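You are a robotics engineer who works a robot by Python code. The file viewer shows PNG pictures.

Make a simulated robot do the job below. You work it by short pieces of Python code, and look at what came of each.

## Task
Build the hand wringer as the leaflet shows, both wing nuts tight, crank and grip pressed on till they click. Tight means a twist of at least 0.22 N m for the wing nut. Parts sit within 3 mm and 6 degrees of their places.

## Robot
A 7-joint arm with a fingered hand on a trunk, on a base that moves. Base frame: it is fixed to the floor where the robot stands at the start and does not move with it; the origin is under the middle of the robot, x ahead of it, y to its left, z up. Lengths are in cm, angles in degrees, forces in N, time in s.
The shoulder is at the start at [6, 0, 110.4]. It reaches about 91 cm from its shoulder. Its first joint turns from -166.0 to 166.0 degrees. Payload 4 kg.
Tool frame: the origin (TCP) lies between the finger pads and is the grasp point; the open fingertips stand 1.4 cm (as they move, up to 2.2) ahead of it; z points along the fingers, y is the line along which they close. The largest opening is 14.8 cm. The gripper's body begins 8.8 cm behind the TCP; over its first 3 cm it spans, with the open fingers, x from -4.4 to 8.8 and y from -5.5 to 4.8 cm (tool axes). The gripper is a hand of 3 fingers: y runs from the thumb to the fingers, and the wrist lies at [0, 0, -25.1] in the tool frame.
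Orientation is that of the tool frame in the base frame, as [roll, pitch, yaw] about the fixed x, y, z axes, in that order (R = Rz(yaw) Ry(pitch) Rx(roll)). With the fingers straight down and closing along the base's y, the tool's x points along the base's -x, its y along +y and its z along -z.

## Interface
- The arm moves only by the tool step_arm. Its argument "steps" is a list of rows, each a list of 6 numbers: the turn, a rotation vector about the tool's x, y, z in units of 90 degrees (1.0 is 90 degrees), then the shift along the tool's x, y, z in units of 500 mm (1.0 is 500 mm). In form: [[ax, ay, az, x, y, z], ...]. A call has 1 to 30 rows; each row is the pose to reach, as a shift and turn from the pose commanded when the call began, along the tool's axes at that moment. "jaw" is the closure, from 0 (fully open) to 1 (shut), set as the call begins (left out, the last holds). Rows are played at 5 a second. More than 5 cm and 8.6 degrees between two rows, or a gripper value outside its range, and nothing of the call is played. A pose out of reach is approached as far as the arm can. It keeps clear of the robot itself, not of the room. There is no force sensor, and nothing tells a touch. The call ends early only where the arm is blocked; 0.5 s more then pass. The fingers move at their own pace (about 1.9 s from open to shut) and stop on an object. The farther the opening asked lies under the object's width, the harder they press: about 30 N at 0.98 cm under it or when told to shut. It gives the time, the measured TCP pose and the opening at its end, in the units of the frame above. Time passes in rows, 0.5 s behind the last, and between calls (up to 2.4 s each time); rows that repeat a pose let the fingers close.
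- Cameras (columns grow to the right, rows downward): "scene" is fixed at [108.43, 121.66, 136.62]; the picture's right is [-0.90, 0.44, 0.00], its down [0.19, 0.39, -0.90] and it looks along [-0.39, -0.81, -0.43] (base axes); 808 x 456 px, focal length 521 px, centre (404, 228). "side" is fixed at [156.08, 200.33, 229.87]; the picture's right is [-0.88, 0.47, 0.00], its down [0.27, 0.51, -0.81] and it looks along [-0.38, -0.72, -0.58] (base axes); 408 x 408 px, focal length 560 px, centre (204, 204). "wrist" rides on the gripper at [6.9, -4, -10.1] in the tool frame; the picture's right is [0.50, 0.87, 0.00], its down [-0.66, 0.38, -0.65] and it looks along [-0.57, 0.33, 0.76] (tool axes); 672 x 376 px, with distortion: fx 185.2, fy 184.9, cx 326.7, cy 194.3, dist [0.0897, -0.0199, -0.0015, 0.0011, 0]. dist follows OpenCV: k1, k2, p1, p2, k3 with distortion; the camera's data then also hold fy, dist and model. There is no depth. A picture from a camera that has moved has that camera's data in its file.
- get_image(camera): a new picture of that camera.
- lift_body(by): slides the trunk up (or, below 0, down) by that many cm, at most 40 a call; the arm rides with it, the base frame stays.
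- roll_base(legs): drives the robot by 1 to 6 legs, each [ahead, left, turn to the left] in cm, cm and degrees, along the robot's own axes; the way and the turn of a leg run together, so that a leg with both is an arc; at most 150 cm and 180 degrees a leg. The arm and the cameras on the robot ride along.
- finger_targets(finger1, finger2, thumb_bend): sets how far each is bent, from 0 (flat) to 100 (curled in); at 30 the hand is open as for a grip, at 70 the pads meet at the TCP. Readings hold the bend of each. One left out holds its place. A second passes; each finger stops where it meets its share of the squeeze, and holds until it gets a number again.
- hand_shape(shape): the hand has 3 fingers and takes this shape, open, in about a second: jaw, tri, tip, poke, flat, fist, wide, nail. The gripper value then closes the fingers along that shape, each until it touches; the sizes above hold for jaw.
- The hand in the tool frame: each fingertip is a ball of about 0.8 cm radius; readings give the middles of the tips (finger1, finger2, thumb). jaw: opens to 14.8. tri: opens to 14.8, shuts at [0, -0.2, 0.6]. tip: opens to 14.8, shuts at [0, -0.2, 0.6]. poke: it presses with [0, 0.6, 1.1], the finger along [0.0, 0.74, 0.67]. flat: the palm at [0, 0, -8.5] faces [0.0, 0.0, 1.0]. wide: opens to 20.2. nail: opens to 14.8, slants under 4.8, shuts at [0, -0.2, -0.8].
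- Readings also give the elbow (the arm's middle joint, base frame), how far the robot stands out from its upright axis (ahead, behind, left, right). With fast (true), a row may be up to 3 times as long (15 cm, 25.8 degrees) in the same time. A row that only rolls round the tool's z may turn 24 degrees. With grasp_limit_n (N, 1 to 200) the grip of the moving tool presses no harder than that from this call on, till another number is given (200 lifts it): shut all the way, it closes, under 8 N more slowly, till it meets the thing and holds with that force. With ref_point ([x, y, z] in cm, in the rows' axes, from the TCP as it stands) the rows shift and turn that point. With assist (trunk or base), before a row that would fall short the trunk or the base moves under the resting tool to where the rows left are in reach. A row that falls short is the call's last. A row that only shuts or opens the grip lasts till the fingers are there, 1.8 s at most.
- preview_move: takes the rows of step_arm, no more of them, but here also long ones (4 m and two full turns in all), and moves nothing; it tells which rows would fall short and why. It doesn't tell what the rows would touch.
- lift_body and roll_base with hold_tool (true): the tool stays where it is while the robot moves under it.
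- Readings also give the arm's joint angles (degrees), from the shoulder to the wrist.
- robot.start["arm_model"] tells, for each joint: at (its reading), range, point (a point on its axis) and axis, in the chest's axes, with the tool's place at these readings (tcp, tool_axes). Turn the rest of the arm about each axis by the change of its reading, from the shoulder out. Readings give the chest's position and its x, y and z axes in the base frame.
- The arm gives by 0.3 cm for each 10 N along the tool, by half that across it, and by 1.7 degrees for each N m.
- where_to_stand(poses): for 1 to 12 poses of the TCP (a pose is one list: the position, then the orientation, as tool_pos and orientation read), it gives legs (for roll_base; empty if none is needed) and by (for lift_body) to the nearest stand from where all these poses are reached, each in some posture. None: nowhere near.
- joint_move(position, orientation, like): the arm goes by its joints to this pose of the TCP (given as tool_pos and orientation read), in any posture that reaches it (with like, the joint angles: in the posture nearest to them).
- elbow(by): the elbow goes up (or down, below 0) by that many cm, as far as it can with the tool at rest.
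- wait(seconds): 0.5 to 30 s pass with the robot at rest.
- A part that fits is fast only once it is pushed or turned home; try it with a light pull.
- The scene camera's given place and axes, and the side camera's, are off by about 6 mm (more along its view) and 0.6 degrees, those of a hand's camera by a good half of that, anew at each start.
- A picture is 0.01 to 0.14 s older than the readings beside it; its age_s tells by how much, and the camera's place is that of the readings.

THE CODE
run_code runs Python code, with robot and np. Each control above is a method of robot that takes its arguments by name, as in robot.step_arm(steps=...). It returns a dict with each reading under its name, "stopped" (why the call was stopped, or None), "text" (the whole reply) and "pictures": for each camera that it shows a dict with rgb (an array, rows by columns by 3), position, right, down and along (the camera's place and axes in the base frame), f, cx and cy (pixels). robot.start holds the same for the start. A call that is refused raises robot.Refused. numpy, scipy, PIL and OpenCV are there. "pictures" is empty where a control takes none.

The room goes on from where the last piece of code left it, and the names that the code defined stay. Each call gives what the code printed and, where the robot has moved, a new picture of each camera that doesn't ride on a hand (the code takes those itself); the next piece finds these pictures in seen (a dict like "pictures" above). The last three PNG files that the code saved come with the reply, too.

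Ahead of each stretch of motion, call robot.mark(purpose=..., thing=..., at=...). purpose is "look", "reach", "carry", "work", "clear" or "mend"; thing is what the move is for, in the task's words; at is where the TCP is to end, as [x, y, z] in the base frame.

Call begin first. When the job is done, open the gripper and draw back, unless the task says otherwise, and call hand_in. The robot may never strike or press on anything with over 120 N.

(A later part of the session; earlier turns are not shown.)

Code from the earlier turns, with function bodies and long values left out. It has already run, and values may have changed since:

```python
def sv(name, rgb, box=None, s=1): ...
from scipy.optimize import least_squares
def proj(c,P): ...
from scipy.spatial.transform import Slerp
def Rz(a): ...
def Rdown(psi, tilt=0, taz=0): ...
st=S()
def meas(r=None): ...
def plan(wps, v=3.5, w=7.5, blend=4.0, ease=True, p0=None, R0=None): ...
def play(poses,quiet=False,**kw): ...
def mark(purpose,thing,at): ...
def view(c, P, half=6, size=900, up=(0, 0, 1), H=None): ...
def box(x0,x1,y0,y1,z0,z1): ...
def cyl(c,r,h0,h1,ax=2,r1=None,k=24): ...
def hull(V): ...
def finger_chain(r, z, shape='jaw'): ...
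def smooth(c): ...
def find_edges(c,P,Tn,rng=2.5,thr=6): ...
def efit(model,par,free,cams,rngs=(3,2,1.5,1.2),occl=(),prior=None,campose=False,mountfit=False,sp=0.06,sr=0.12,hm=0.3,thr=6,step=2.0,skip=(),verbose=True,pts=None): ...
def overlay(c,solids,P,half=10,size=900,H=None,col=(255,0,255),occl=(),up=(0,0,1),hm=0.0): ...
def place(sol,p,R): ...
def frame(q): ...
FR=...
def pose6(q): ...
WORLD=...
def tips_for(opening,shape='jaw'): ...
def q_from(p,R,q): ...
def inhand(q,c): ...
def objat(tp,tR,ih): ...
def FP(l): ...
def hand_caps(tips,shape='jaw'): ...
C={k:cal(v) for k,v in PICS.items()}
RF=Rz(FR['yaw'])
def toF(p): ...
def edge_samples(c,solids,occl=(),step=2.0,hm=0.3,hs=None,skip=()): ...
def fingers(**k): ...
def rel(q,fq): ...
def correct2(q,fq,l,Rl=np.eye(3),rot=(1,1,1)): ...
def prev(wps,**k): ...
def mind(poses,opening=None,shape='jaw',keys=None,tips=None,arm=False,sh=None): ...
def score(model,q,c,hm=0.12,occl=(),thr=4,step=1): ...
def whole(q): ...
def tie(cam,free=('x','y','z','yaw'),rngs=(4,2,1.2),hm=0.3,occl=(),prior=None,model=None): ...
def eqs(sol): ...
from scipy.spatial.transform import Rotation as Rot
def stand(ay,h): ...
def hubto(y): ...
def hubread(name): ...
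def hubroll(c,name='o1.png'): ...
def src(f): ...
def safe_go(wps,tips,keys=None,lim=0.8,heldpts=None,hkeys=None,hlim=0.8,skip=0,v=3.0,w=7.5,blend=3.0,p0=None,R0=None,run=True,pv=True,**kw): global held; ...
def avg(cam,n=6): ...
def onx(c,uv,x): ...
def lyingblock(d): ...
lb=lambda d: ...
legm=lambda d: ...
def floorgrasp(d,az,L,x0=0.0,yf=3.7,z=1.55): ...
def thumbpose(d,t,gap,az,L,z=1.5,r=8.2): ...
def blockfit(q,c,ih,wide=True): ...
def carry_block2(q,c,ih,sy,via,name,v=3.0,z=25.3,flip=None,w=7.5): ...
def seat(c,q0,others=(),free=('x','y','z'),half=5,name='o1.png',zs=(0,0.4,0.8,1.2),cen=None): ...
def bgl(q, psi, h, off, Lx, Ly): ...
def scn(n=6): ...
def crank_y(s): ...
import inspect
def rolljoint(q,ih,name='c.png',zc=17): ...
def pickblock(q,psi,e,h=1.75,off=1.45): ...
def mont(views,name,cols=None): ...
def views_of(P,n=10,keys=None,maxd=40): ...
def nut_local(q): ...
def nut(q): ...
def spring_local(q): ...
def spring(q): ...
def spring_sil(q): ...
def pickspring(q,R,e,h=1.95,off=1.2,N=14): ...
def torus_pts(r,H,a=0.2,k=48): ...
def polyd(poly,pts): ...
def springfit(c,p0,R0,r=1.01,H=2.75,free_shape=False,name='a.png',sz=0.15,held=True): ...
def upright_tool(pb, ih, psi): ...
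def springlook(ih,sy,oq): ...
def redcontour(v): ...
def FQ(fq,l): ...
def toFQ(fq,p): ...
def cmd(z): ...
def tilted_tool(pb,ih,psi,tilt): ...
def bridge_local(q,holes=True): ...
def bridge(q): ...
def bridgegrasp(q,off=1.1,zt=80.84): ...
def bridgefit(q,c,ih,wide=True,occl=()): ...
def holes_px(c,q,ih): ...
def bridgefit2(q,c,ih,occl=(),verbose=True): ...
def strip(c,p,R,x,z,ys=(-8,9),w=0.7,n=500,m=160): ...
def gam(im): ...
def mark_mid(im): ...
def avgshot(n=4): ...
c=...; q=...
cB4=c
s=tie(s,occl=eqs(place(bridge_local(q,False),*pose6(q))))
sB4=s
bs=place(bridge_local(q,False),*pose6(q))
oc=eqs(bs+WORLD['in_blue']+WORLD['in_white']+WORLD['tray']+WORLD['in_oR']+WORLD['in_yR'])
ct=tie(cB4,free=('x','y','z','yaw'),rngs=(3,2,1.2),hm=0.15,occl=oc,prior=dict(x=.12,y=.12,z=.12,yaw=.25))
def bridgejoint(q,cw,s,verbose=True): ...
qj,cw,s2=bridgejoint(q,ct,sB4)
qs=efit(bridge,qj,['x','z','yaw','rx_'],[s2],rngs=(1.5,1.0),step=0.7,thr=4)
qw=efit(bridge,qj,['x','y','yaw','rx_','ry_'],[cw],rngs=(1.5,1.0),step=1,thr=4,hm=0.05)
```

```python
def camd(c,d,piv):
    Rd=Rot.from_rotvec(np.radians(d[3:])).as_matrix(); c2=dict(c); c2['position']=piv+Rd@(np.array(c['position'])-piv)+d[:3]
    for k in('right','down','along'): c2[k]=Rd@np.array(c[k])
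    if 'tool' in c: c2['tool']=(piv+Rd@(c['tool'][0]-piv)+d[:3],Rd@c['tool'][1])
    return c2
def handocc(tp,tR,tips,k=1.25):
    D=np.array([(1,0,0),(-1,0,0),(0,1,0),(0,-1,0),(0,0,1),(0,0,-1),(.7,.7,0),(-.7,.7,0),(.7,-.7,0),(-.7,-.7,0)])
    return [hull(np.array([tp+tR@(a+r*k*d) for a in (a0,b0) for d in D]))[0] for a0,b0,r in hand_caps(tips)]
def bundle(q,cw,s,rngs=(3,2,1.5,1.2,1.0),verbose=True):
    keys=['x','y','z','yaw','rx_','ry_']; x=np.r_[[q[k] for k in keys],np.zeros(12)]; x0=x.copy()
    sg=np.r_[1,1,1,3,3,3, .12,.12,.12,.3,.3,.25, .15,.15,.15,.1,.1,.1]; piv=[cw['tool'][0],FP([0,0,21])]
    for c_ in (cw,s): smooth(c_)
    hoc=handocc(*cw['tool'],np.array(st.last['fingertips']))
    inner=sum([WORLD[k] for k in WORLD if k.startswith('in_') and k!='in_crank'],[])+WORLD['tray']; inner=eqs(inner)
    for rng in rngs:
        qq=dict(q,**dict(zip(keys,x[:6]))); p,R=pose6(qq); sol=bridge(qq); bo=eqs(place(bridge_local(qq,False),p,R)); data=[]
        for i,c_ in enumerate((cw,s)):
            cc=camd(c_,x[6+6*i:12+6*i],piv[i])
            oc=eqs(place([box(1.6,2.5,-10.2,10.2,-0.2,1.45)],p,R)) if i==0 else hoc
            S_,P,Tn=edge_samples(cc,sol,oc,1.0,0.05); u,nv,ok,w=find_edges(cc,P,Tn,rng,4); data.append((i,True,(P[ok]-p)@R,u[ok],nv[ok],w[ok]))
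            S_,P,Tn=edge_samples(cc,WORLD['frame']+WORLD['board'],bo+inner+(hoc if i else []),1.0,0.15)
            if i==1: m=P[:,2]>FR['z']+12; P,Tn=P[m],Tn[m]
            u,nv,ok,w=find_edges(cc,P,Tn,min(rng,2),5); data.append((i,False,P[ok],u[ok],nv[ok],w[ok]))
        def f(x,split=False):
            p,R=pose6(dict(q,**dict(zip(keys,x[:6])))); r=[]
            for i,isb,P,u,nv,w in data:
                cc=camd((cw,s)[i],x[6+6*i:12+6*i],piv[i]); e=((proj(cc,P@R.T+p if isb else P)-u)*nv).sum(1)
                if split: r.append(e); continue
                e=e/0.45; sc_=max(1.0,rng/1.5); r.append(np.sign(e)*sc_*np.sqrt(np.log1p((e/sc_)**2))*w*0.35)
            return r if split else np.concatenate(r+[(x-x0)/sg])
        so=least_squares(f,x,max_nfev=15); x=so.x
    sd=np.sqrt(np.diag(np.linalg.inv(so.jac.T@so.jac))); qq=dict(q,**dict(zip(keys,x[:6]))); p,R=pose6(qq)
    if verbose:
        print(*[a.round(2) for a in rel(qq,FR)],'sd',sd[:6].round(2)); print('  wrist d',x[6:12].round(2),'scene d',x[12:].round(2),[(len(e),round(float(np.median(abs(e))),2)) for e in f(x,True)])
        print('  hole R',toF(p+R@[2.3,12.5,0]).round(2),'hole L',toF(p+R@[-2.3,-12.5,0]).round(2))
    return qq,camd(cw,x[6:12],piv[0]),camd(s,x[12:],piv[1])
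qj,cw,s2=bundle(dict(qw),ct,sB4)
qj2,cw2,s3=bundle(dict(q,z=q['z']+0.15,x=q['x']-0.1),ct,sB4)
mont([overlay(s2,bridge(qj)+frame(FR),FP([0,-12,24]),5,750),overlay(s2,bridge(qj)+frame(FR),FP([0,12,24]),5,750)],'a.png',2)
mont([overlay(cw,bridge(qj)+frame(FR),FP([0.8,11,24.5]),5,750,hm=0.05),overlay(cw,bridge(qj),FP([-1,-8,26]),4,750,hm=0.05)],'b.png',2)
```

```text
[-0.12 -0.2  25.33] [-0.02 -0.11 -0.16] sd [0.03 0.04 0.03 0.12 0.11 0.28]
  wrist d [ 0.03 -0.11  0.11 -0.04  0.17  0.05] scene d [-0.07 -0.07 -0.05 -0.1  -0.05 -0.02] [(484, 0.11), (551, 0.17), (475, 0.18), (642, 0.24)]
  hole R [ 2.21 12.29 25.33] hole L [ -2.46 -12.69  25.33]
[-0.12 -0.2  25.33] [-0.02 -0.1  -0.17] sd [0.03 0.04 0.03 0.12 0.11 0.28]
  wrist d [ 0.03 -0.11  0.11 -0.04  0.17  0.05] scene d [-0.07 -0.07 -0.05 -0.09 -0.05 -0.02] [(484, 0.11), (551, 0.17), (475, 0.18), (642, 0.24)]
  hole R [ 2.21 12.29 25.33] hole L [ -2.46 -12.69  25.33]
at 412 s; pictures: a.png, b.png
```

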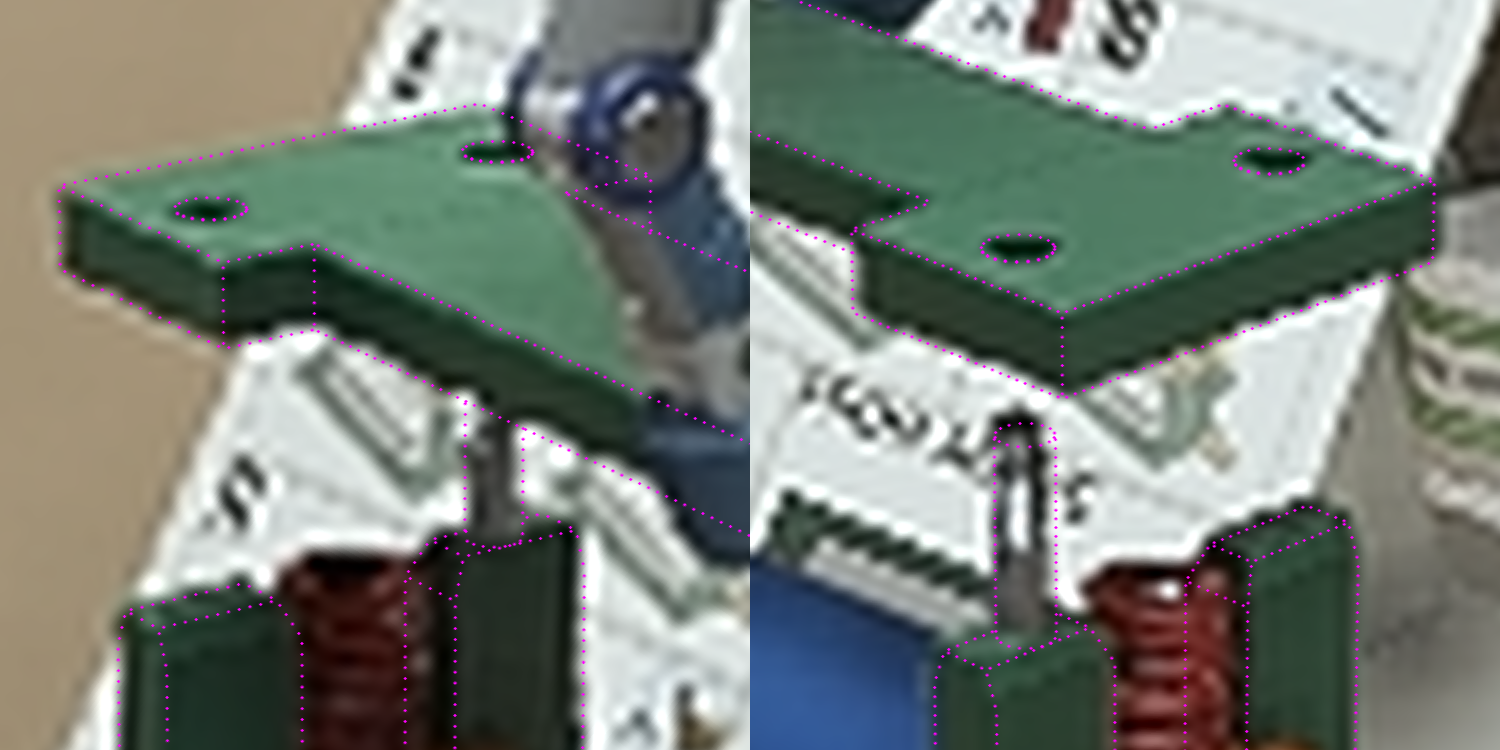

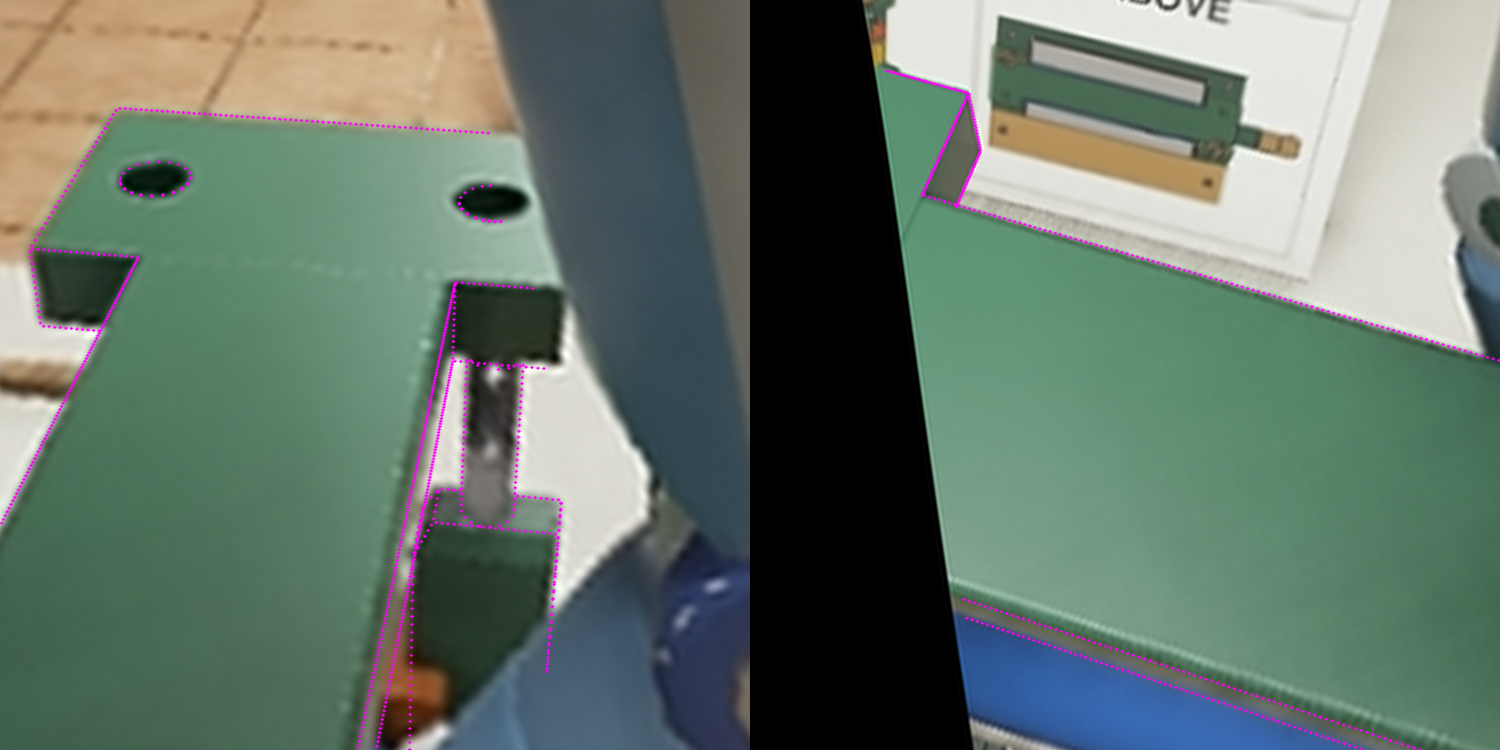

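```python
def bridgelook(q,ih,show_=True):
    c=avgshot(3); s=dict(sB4,rgb=scn(10)['rgb']); s.pop('_sm',None)
    c=camd(c,np.r_[dW,0,0,0],c['tool'][0])
    p,R=objat(*c['tool'],ih); q=q_from(p,R,q)
    q,cw,s2=bundle(q,c,s); ih=inhand(q,cw); print('  in hand',ih[0].round(2),Rot.from_matrix(ih[1]).as_euler('xyz',degrees=True).round(2))
    if show_:
        zc=toF(pose6(q)[0])[2]
        mont([overlay(s2,bridge(q)+frame(FR),FP([0,-12,zc]),5,600),overlay(s2,bridge(q)+frame(FR),FP([0,12,zc]),5,600),overlay(cw,bridge(q)+frame(FR),FP([0.8,11,zc]),5,600,hm=0.05)],'a.png',3)
    return q,ih,cw
q=qj; ih=inhand(q,cw); dW=cw['tool'][0]-cB4['tool'][0]; print(ih[0],dW)
tp,tR=correct2(q,FR,[0,0,24.4],rot=(0,0,1))
play([(tp+[0,0,0.45],tR),(tp,tR)]); print(st.last['fingertips'])
q,ih,cw=bridgelook(q,ih)
```

```text
[0.021 0.026 1.834] [-0.081 -0.083  0.163]
t=412.7 T-pos [ 82.33  20.45 106.04] err [-0.06  0.16  0.21] rot err [-0.2 -0.1  0.3] open 4.52 bend [52.0, 52.0, 64.0] J [62.5, 30.7, 89.7, 113.3, -30.5, 70.4, 36.6] stopped: None
[[3.13, 2.74, 0.82], [-3.21, 2.58, 0.75], [0.02, -2.53, 0.9]]
[ 0.01  0.21 24.44] [ 0.06 -0.19  0.45] sd [0.03 0.04 0.03 0.12 0.11 0.27]
  wrist d [ 0.16 -0.05  0.06  0.26  0.15  0.07] scene d [-0.08 -0.08 -0.06 -0.09 -0.06 -0.01] [(483, 0.11), (532, 0.15), (484, 0.16), (626, 0.23)]
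  hole R [ 2.21 12.73 24.46] hole L [ -2.19 -12.31  24.42]
  in hand [-0.01  0.    1.79] [-178.71   -1.38  -88.92]
at 413 s; pictures: scene, side, a.png
```

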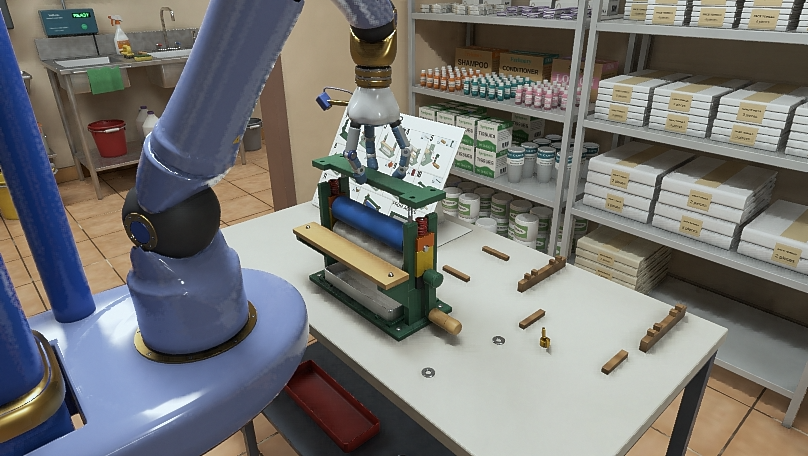

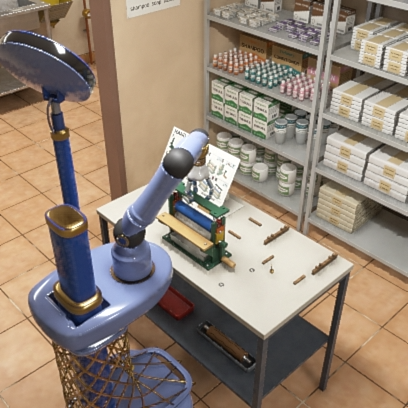

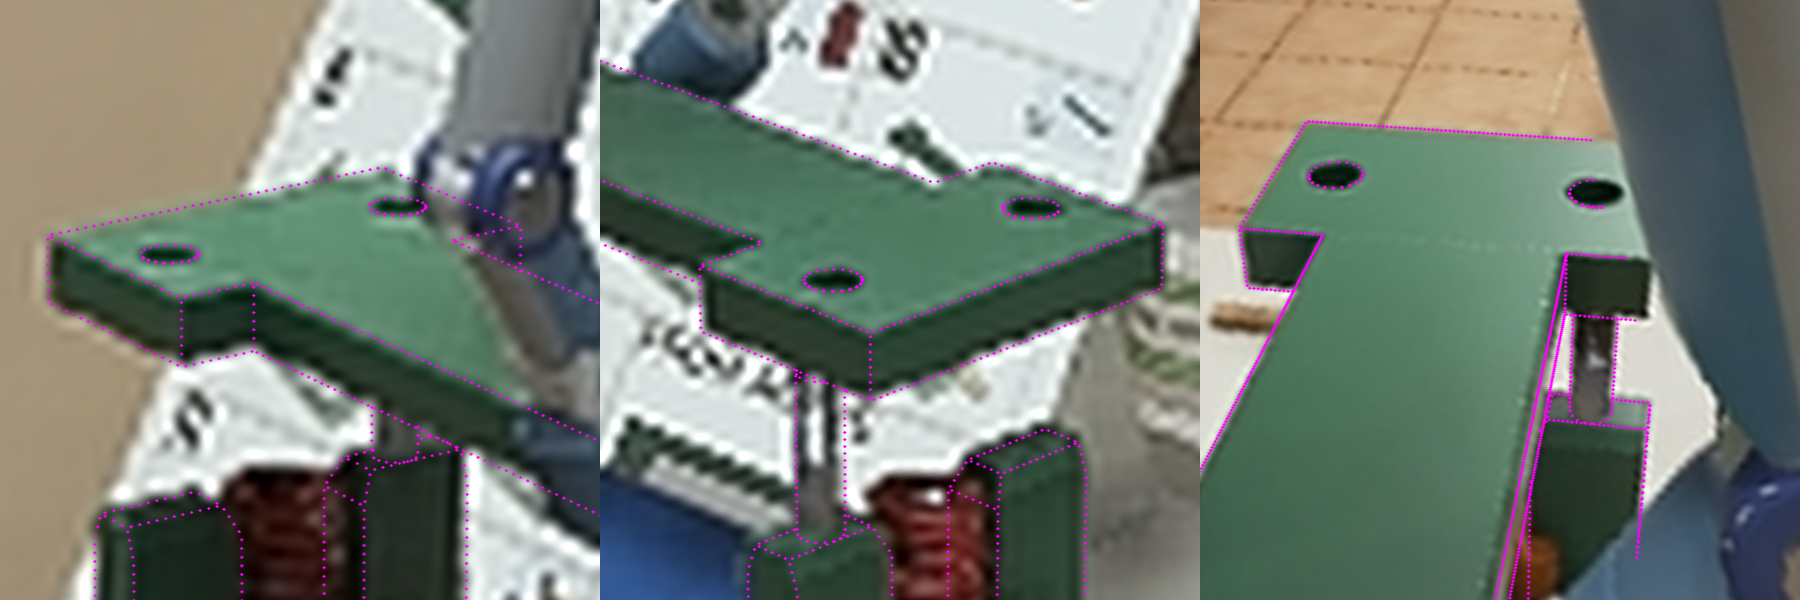

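```python
dW=dW*0.5+0.5*(cw['tool'][0]-C['wrist']['tool'][0])
pq,Rq=pose6(q); e0=meas()[0]-st.p; z0=st.p[2]-toF(pq)[2]
dR=Rz(-0.33); b=st.p+RF@np.array([-0.04,-0.13,0]); Rb=dR@st.R
play([(np.r_[b[:2],z0+24.25],Rb)])
m,Rm=meas(); p,R=objat(m+dW,Rm,ih); hR=toF(p+R@[2.3,12.5,0])-[2.3,12.5,0]; hL=toF(p+R@[-2.3,-12.5,0])-[-2.3,-12.5,0]; print(hR.round(2),hL.round(2))
q,ih,cw=bridgelook(q,ih)
```

```text
t=413.3 T-pos [ 82.37  20.1  105.89] err [ 0.01 -0.06  0.26] rot err [-0.1 -0.1  0.2] open 4.52 bend [52.0, 52.0, 64.0] J [61.8, 30.5, 89.0, 113.4, -30.5, 69.9, 37.3] stopped: None
[ 0.02 -0.07 24.23] [-0.03 -0.06 24.28]
[-0.02 -0.01 24.21] [ 0.05 -0.13  0.05] sd [0.03 0.04 0.03 0.12 0.11 0.27]
  wrist d [ 0.02  0.01 -0.04  0.23  0.15  0.05] scene d [-0.06 -0.07 -0.04 -0.07 -0.05 -0.02] [(484, 0.11), (518, 0.17), (469, 0.17), (608, 0.22)]
  hole R [ 2.27 12.49 24.22] hole L [ -2.31 -12.51  24.19]
  in hand [-0.02  0.    1.79] [-178.74   -1.42  -89.01]
at 413 s; pictures: scene, side, a.png
```

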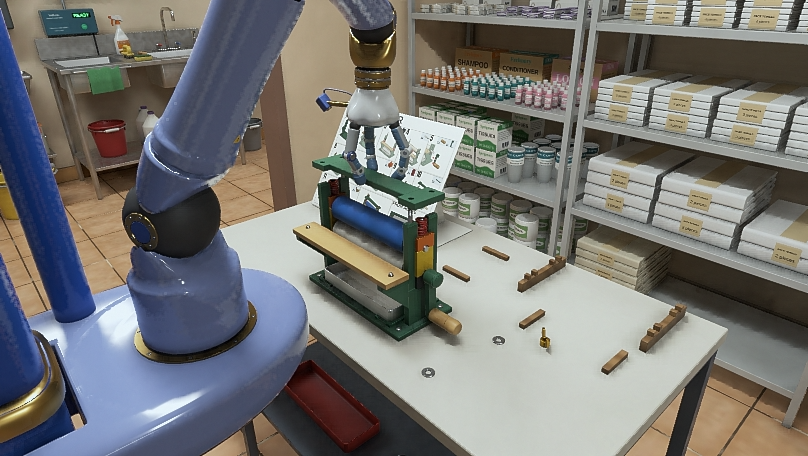

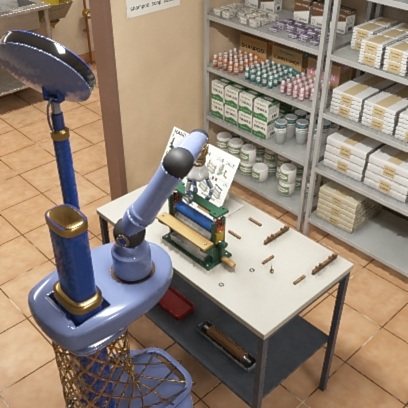

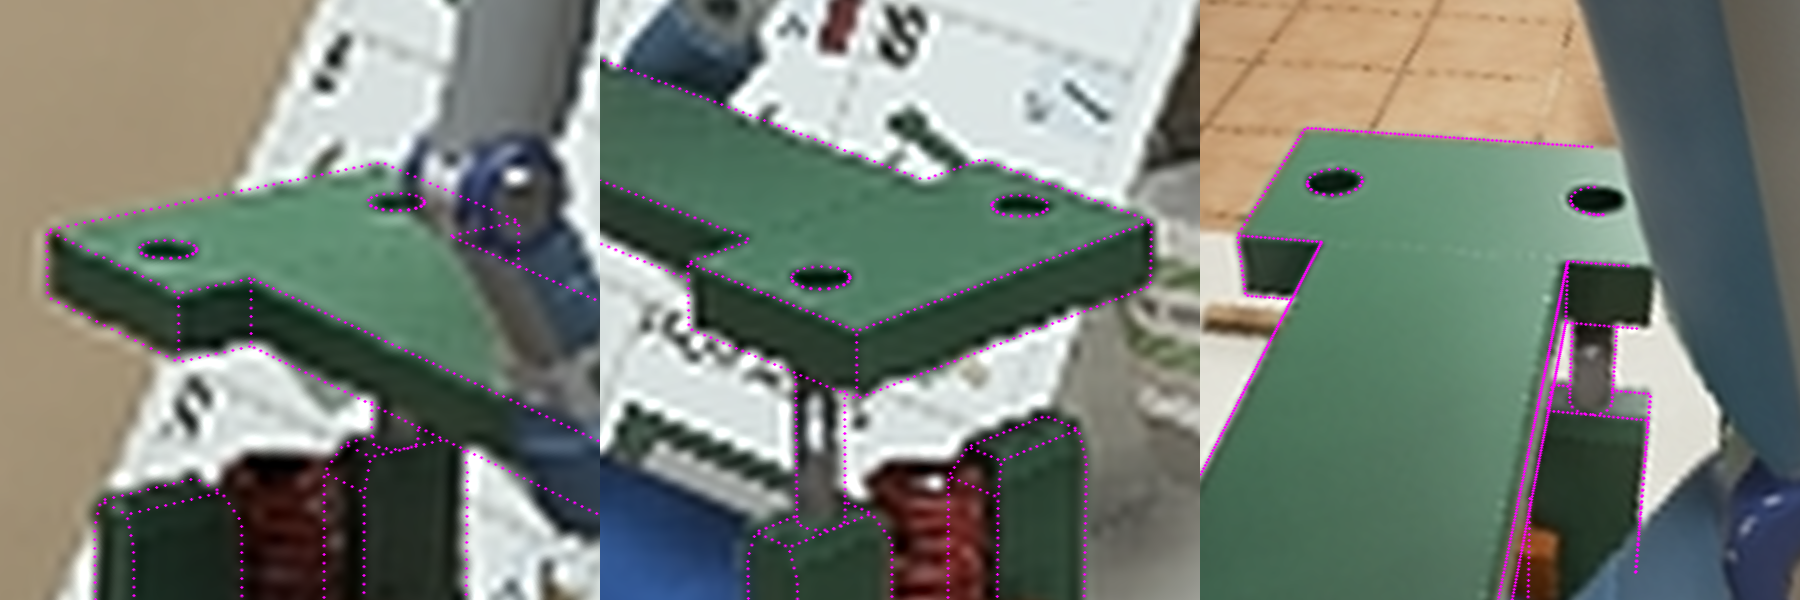

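```python
b=st.p+RF@np.array([0,-0.03,0]); z0=st.p[2]-24.21
play([(np.r_[b[:2],z0+z],st.R) for z in (24.0,23.75,23.45,23.1)]); print(st.last['fingertips'])
q,ih,cw=bridgelook(q,ih)
```

```text
t=414.3 T-pos [ 82.54  20.07 104.67] err [ 0.18 -0.05  0.15] rot err [-0.1 -0.1  0.2] open 4.53 bend [52.0, 52.0, 64.0] J [60.8, 30.9, 87.6, 114.7, -31.2, 68.2, 37.9] stopped: None
[[3.13, 2.74, 0.82], [-3.21, 2.58, 0.75], [0.02, -2.53, 0.9]]
[ 0.04 -0.1  23.09] [ 0.13 -0.4   0.01] sd [0.03 0.05 0.03 0.13 0.12 0.29]
  wrist d [ 0.02  0.01 -0.02  0.22  0.08  0.05] scene d [-0.04 -0.07 -0.02 -0.06 -0.03 -0.03] [(484, 0.12), (487, 0.17), (463, 0.18), (560, 0.2)]
  hole R [ 2.33 12.4  23.14] hole L [ -2.26 -12.6   23.05]
  in hand [-0.01  0.01  1.79] [-178.62   -1.22  -88.98]
at 414 s; pictures: scene, side, a.png
```

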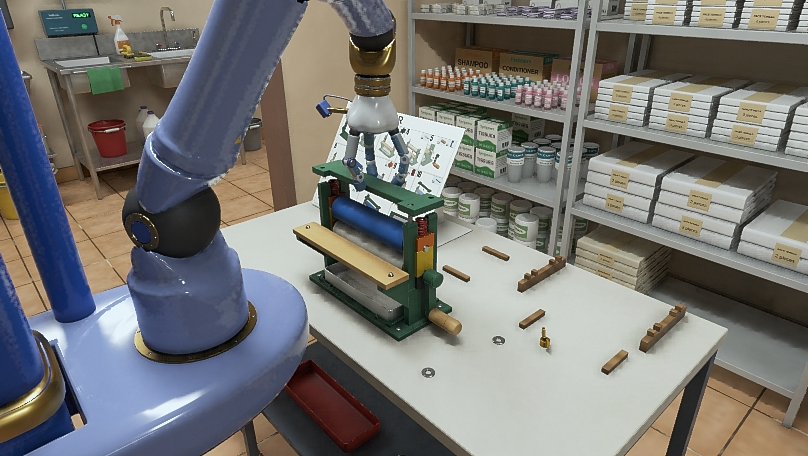

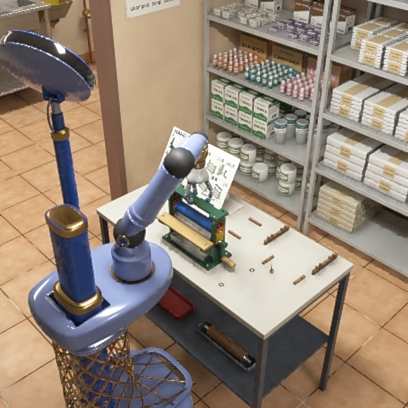

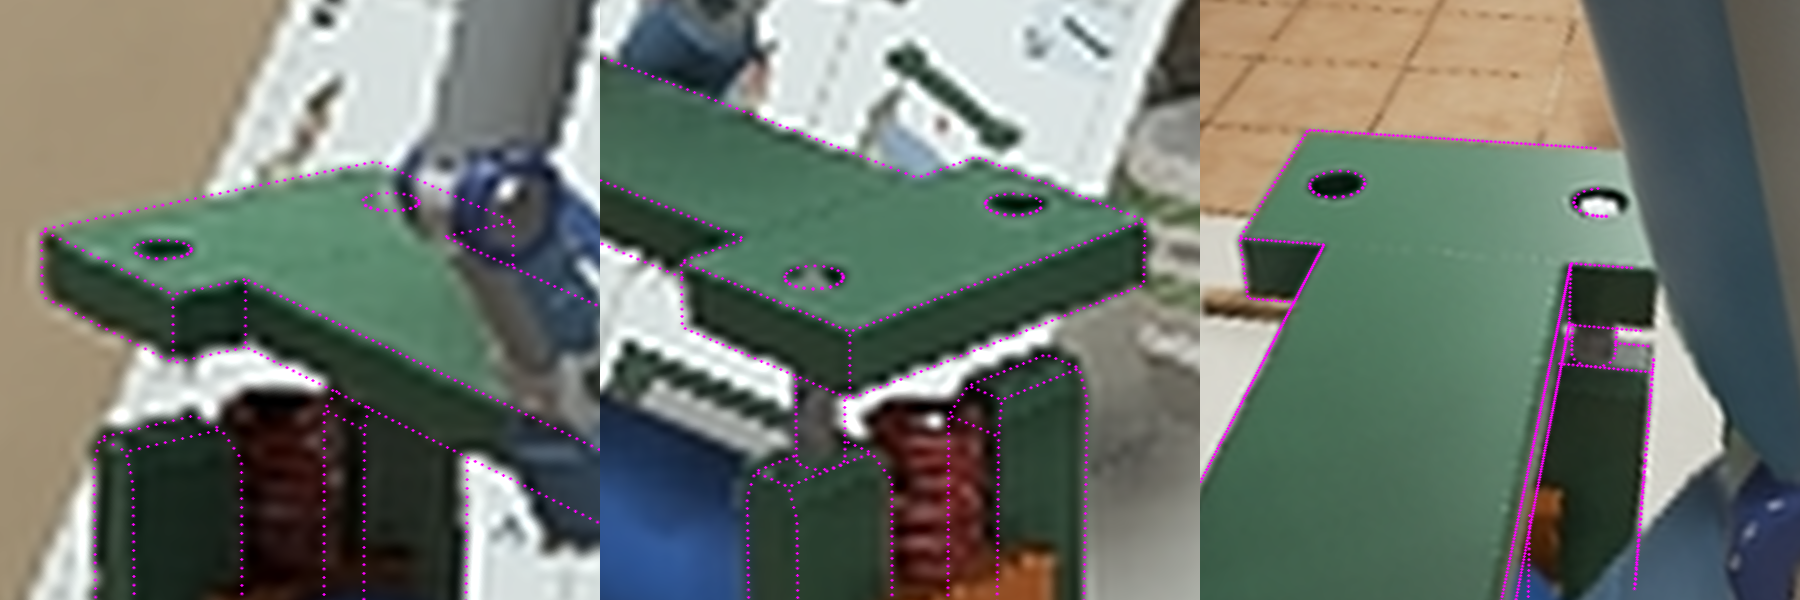

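```python
b=st.p+RF@np.array([-0.02,0.05,0]); z0=st.p[2]-23.09
play([(np.r_[b[:2],z0+z],st.R) for z in (22.5,21.8,21.3,21.0)]); print(st.last['fingertips'])
q,ih,cw=bridgelook(q,ih)
if toF(pose6(q)[0])[2]<21.35:
    mark('clear','top bar',st.p+[0,0,5])
    fingers(finger1=49,finger2=49,thumb_bend=53)
    q,ih_,cw=bridgelook(q,ih)
```

```text
t=415.4 T-pos [ 82.47  20.03 102.75] err [ 0.13 -0.15  0.32] rot err [-0.1  0.   0.2] open 4.52 bend [52.0, 52.0, 64.0] J [59.1, 32.7, 85.6, 116.6, -33.8, 65.7, 39.8] stopped: None
[[3.13, 2.74, 0.82], [-3.12, 2.6, 0.7], [0.02, -2.53, 0.9]]
[ 0.06 -0.03 21.26] [ 0.18  0.51 -0.08] sd [0.03 0.05 0.04 0.13 0.12 0.33]
  wrist d [0.02 0.13 0.01 0.18 0.16 0.01] scene d [-0.03 -0.07 -0.   -0.02 -0.03 -0.05] [(476, 0.12), (462, 0.16), (446, 0.16), (534, 0.21)]
  hole R [ 2.37 12.47 21.28] hole L [ -2.26 -12.53  21.24]
  in hand [0.02 0.01 1.72] [-178.5    -1.94  -88.92]
t=416.6 T-pos [ 82.32  20.32 102.52] err [-0.02  0.14  0.09] rot err [-0.1 -0.1  0.2] open 6.15 bend [49.0, 49.0, 53.0] J [58.8, 32.8, 85.0, 116.7, -34.0, 65.5, 39.9] stopped: None
[[4.13, 2.52, 0.6], [-3.98, 2.38, 0.62], [-0.02, -4.08, 0.74]]
[ 0.08 -0.05 21.23] [ 0.16  0.4  -0.07] sd [0.02 0.04 0.03 0.12 0.12 0.28]
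  wrist d [ 0.02 -0.14  0.07  0.15  0.29 -0.03] scene d [-0.05 -0.08 -0.02 -0.05 -0.04 -0.04] [(475, 0.14), (582, 0.22), (437, 0.16), (520, 0.2)]
  hole R [ 2.39 12.45 21.25] hole L [ -2.24 -12.55  21.21]
  in hand [ 0.01 -0.16  1.55] [-178.59   -1.8   -89.06]
at 417 s; pictures: scene, side, a.png
```

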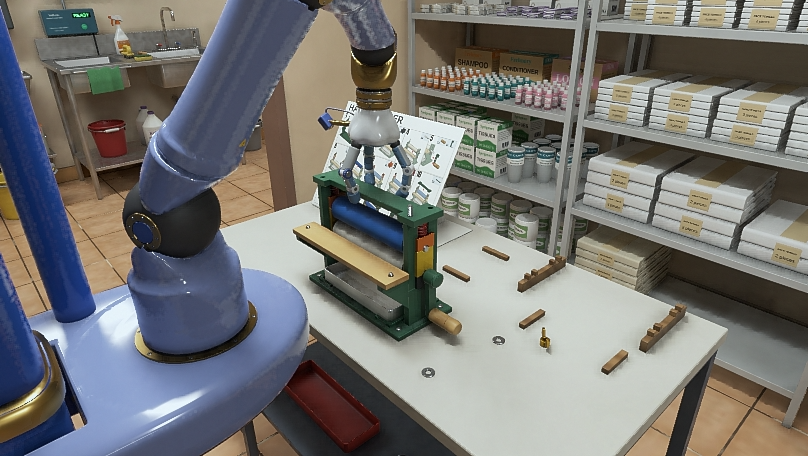

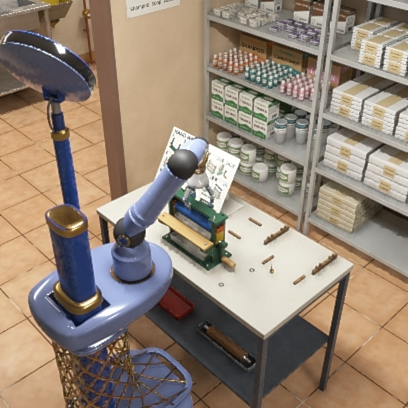

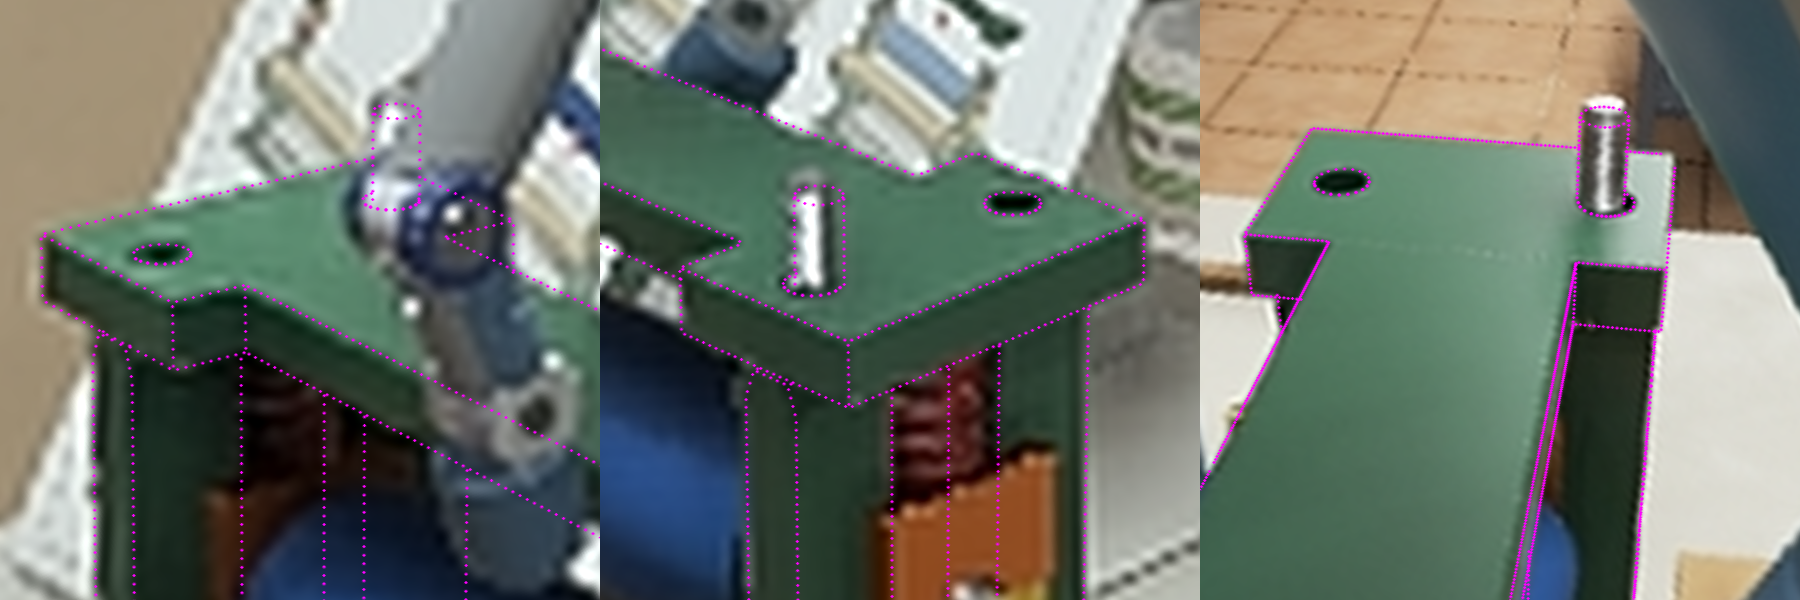

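```python
qBr=dict(q); pb=FP([0.06,-0.03,21.18]); qBr.update(x=pb[0],y=pb[1],z=pb[2],rx_=0,ry_=0,yaw=FR['yaw'])
WORLD['in_bridge']=place(bridge_local(qBr,False),*pose6(qBr))
STUD={1:FP([2.3,12.5,24.2]),-1:FP([-2.3,-12.5,24.2])}
WORLD['in_studs']=[cyl(STUD[k][:2],0.4,101,STUD[k][2],k=12) for k in STUD]
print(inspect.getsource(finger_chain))
for k in C:
    if k[0] in 'np' and 'tool' in C[k]: print(k,C[k]['tool'][0].round(2),end='; ')
print([ (V.min(0).round(1),V.max(0).round(1)) for V in WORLD['wash']])
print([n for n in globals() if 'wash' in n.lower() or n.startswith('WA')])
```

```text
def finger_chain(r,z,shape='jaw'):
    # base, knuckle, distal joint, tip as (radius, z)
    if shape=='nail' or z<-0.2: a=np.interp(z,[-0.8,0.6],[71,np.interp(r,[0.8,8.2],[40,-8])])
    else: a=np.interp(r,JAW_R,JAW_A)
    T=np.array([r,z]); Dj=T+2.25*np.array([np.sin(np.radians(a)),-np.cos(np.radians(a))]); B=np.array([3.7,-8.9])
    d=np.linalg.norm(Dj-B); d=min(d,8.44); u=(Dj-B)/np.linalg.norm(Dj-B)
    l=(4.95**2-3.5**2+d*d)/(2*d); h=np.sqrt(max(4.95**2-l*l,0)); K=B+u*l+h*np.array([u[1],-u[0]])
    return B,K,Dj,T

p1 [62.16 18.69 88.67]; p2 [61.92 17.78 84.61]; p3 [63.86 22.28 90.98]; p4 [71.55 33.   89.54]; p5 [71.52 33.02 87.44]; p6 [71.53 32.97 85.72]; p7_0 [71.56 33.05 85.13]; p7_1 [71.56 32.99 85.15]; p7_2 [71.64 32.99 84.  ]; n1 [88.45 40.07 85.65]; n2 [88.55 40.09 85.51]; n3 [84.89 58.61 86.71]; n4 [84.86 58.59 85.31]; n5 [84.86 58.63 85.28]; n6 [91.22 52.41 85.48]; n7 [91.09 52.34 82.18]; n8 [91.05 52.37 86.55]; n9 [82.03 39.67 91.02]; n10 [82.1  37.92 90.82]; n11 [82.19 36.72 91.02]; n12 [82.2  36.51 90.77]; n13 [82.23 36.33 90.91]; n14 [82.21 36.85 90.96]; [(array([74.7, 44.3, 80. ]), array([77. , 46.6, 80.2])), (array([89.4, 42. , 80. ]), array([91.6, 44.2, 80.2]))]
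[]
at 417 s; pictures: none, as the robot has not moved
```

```python
ks=[k for k in C if 'tool' in C[k] and C[k]['tool'][0][2]<86 and k[0] in 'mr']
for k in ks: print(k,C[k]['tool'][0].round(2),end='; ')
mont([view(C[k],C[k]['tool'][0],3.5,400) for k in ks[:12]],'a.png',4)
```

```text
r2 [56.03 50.74 83.15]; r3 [55.98 50.81 82.78]; m0 [71.62 32.99 83.99]; m1 [69.78 25.86 85.76]; m2 [69.81 25.75 81.94]; m3 [69.63 25.81 85.86];
at 417 s; pictures: a.png
```

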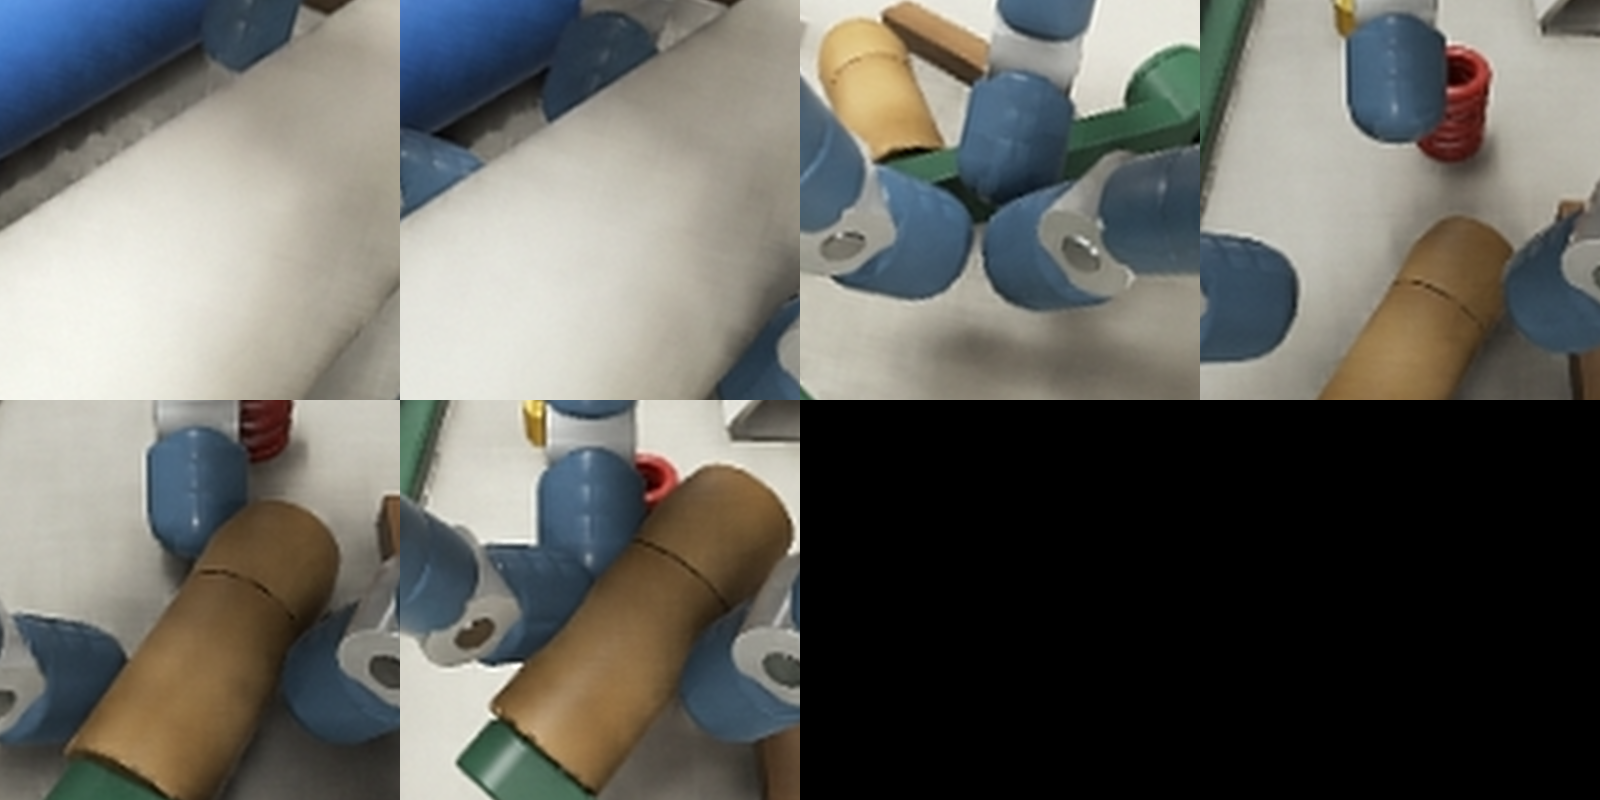

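```python
ks=[k for k in C if 'tool' in C[k] and 79<C[k]['tool'][0][2]<85.2 and k[0] not in 'mrpnc']
for k in ks: print(k,C[k]['tool'][0].round(2),end='; ')
mont([view(C[k],C[k]['tool'][0],3.5,300) for k in ks[:24]],'a.png',6)
```

```text
b3 [47.73 31.29 82.72]; b4 [47.78 31.59 79.97]; b5 [47.78 31.58 79.93]; b6 [47.77 31.59 79.97]; b7 [47.81 31.79 84.78]; f4 [90.5  42.95 80.16]; f5 [90.5  43.05 80.07]; g2 [ 74.14 -12.27  82.36]; g3 [ 74.17 -12.25  82.38]; g6 [79.98 20.1  83.89]; g7 [79.99 20.15 83.97]; h2 [59.09 24.13 82.34]; h3 [59.06 24.11 82.44]; k2 [91.37 51.09 81.7 ]; k3 [91.37 51.16 81.83]; k9 [67.53 45.27 82.63]; y1g [87.97 61.78 84.31]; l10 [90.25 59.55 83.99]; l11 [90.1  59.76 83.15]; y2g [49.99 19.38 84.33];
at 417 s; pictures: a.png
```

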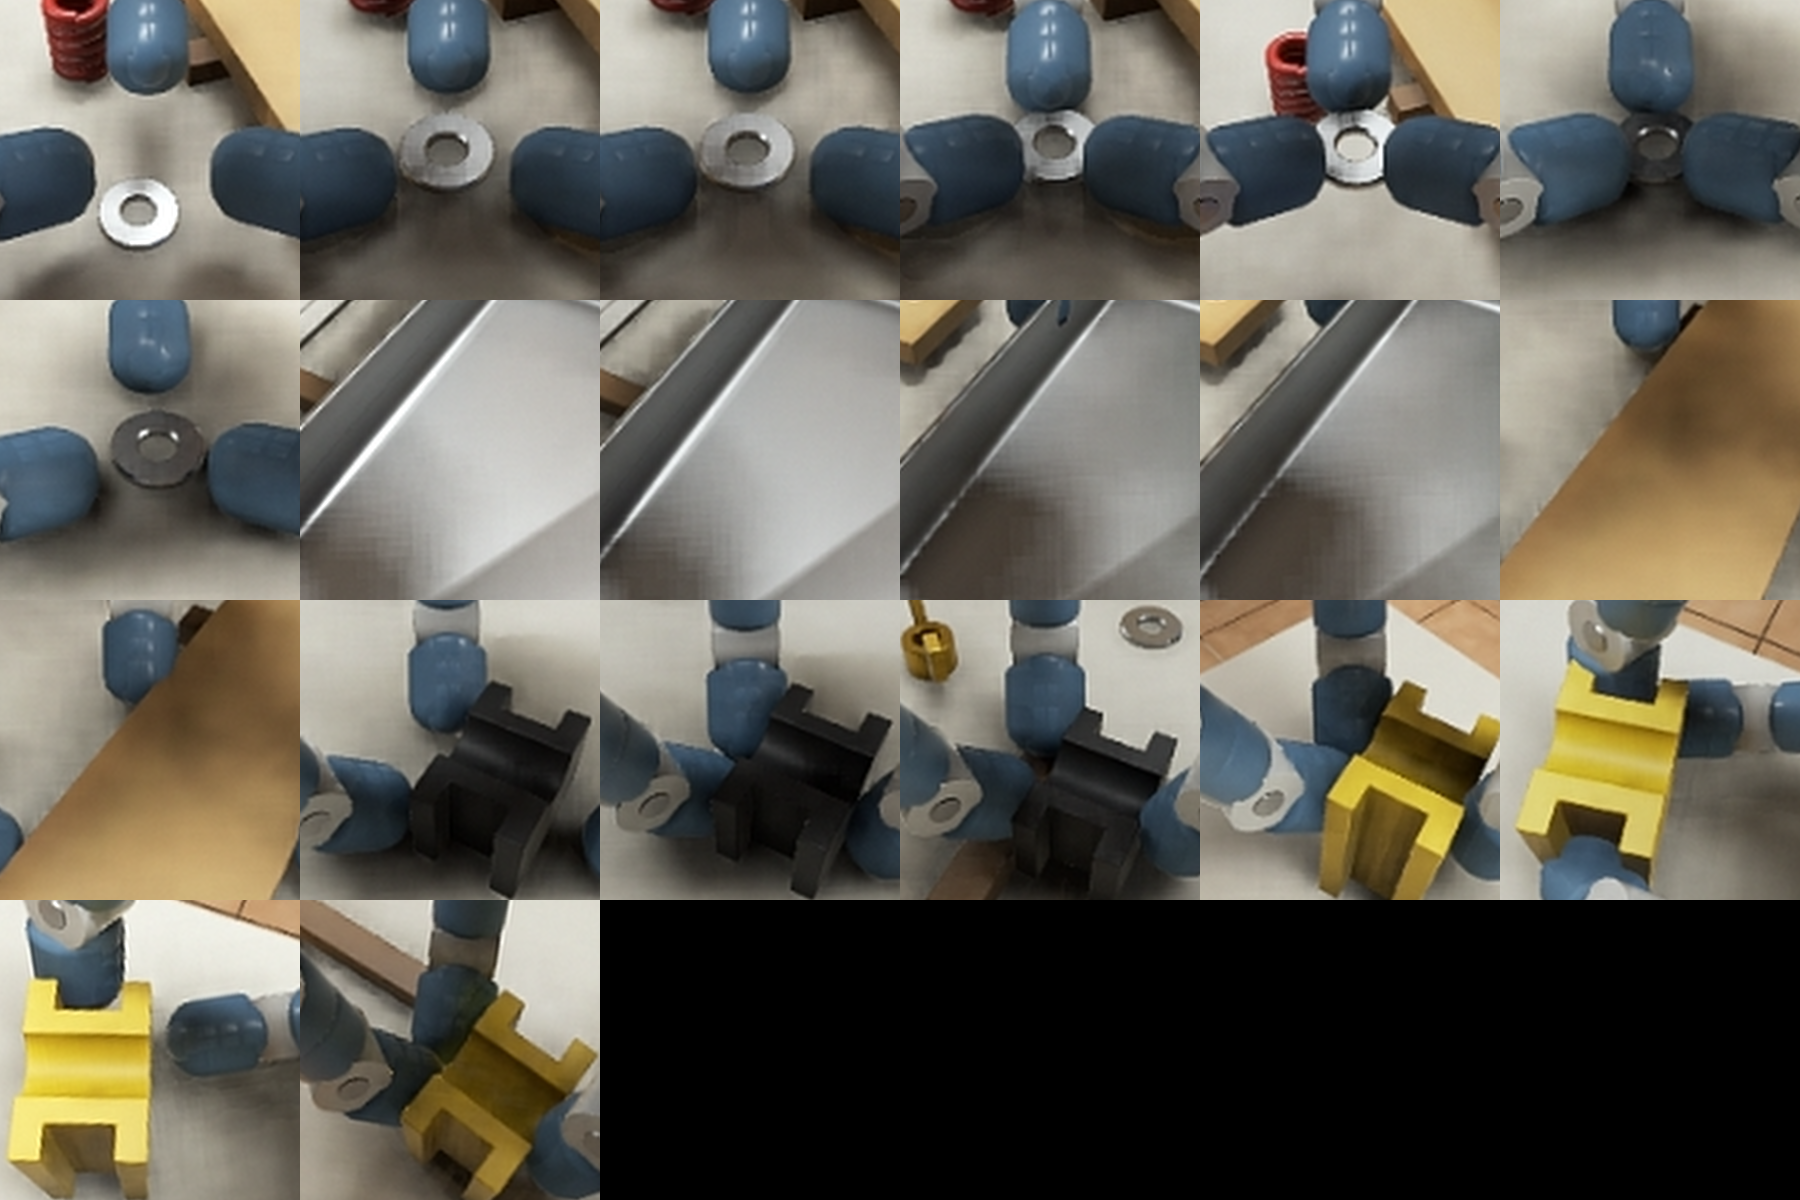

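```python
def washer_local(q): return [cyl((0,0),q['r'],0,q['t'],k=32),cyl((0,0),q['hr'],q['t'],q['t']+0.012,k=20)]
def washer(q): return place(washer_local(q),*pose6(q))
WA=dict(x=90.5,y=43.1,z=80.,yaw=0.,r=1.125,t=0.2,hr=0.5,rx_=0.,ry_=0.); WB=dict(WA,x=75.84,y=45.44)
def mindn(poses,opening,keys,arm=True): return mind(poses,tips=tips_for(opening,'nail'),shape='nail',keys=keys,arm=arm)
ks=[k for k in WORLD if k not in('table','wash')]
for W in (WA,WB):
    for psi in range(-90,181,30):
        R=Rdown(psi); p=np.array([W['x'],W['y'],79.95])
        print(psi,mindn([(p+[0,0,dz],R) for dz in (0,2,4,7,10,14,18)],3.0,ks))
    print()
vs=views_of([90.5,43.1,80],8); print(vs)
```

```text
-90 (1.32, 'in_crank', 'thumbknuckle')
-60 (1.29, 'in_crank', 'thumbknuckle')
-30 (2.35, 'board', 'thumbknuckle')
0 (-0.02, 'in_crank', 'camera')
30 (-0.48, 'in_bridge', 'camera')
60 (-1.53, 'board', 'camera')
90 (1.28, 'board', 'camera')
120 (1.51, 'board', 'f1knuckle')
150 (1.32, 'in_crank', 'f2knuckle')
180 (1.29, 'in_crank', 'f2knuckle')

-90 (0.36, 'sticks', 'thumbmid')
-60 (-0.24, 'in_crank', 'f2knuckle')
-30 (1.2, 'nut1', 'f1mid')
0 (1.19, 'nut1', 'f1mid')
30 (0.36, 'sticks', 'f1mid')
60 (-0.24, 'in_crank', 'thumbknuckle')
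90 (-0.4, 'in_crank', 'camera')
120 (1.19, 'nut1', 'f2mid')
150 (0.36, 'sticks', 'f2mid')
180 (-0.24, 'in_crank', 'f1knuckle')

[(np.float64(12.5), 'f4', -167, 52), (np.float64(12.5), 'f5', -167, 52), (np.float64(14.0), 'n2', -101, 59), (np.float64(14.1), 'n1', -101, 59), (np.float64(16.6), 'k2', -135, 43), (np.float64(16.7), 'k3', -135, 44), (np.float64(19.6), 'f6', -166, 67), (np.float64(20.4), 'k4', -135, 54)]
at 417 s; pictures: none, as the robot has not moved
```

```python
Rg=Rdown(125); pg=np.array([WA['x'],WA['y'],79.95]); sl=Slerp([0,1],Rot.from_matrix([st.R,Rg]))
wps=[(st.p+[0.3,0,6.2],st.R),(np.array([89.5,36,108.7]),sl(0.6).as_matrix()),(np.array([91.3,45.5,100]),Rg),(pg+[0.4,1.2,12],Rg),(pg+[0,0,3.0],Rg)]
ps=plan(wps,v=4.0,blend=4); ks=[k for k in WORLD if k not in('wash',)]
print('open at start',mindn([(st.p,st.R)],14.8,ks),mindn([(st.p,st.R)],8,ks))
for i in range(len(ps)): print(i,ps[i][0].round(1),mindn([ps[i]],max(3.0,14.8-1.5*i),ks),mindn([ps[i]],3.0,ks) if i>1 else '')
prev(wps,v=4.0,blend=4)
```

```text
open at start (1.24, 'in_bridge', 'f1distal') (-0.38, 'in_bridge', 'f1distal')
0 [ 82.4  20.2 104.4] (1.51, 'in_bridge', 'f1distal') 
1 [ 82.8  20.8 107.7] (3.83, 'in_bridge', 'f2distal') 
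2 [ 84.1  23.5 108.6] (4.61, 'in_bridge', 'f2distal') (6.14, 'in_bridge', 'f2distal')
3 [ 85.7  27.2 108.7] (3.53, 'in_studs', 'f2distal') (5.19, 'in_studs', 'f2distal')
4 [ 87.2  30.8 108.7] (3.22, 'in_studs', 'f2distal') (4.38, 'in_studs', 'f2distal')
5 [ 88.7  34.3 108.5] (4.34, 'in_studs', 'f1distal') (5.2, 'in_studs', 'f1distal')
6 [ 89.8  37.6 107.1] (4.56, 'in_studs', 'f1distal') (5.2, 'in_studs', 'f1mid')
7 [ 90.4  40.5 104.6] (4.9, 'in_bridge', 'f1mid') (5.05, 'in_bridge', 'f1mid')
8 [ 90.9  43.3 101.9] (5.9, 'in_bridge', 'f1mid') (5.9, 'in_bridge', 'f1mid')
9 [91.1 44.9 98.8] (6.15, 'in_bridge', 'f1knuckle') (6.15, 'in_bridge', 'f1knuckle')
10 [91.1 44.8 95.1] (6.11, 'in_bridge', 'f1knuckle') (6.11, 'in_bridge', 'f1knuckle')
11 [90.9 44.2 91.2] (3.56, 'board', 'f1knuckle') (3.56, 'board', 'f1knuckle')
12 [90.7 43.7 87.3] (2.09, 'board', 'f1knuckle') (2.09, 'board', 'f1knuckle')
13 [90.6 43.3 84.3] (2.76, 'frame', 'f1knuckle') (2.76, 'frame', 'f1knuckle')
14 [90.5 43.1 83. ] (2.57, 'frame', 'f1knuckle') (2.57, 'frame', 'f1knuckle')
every row is in reach
at 417 s; pictures: scene, side
```

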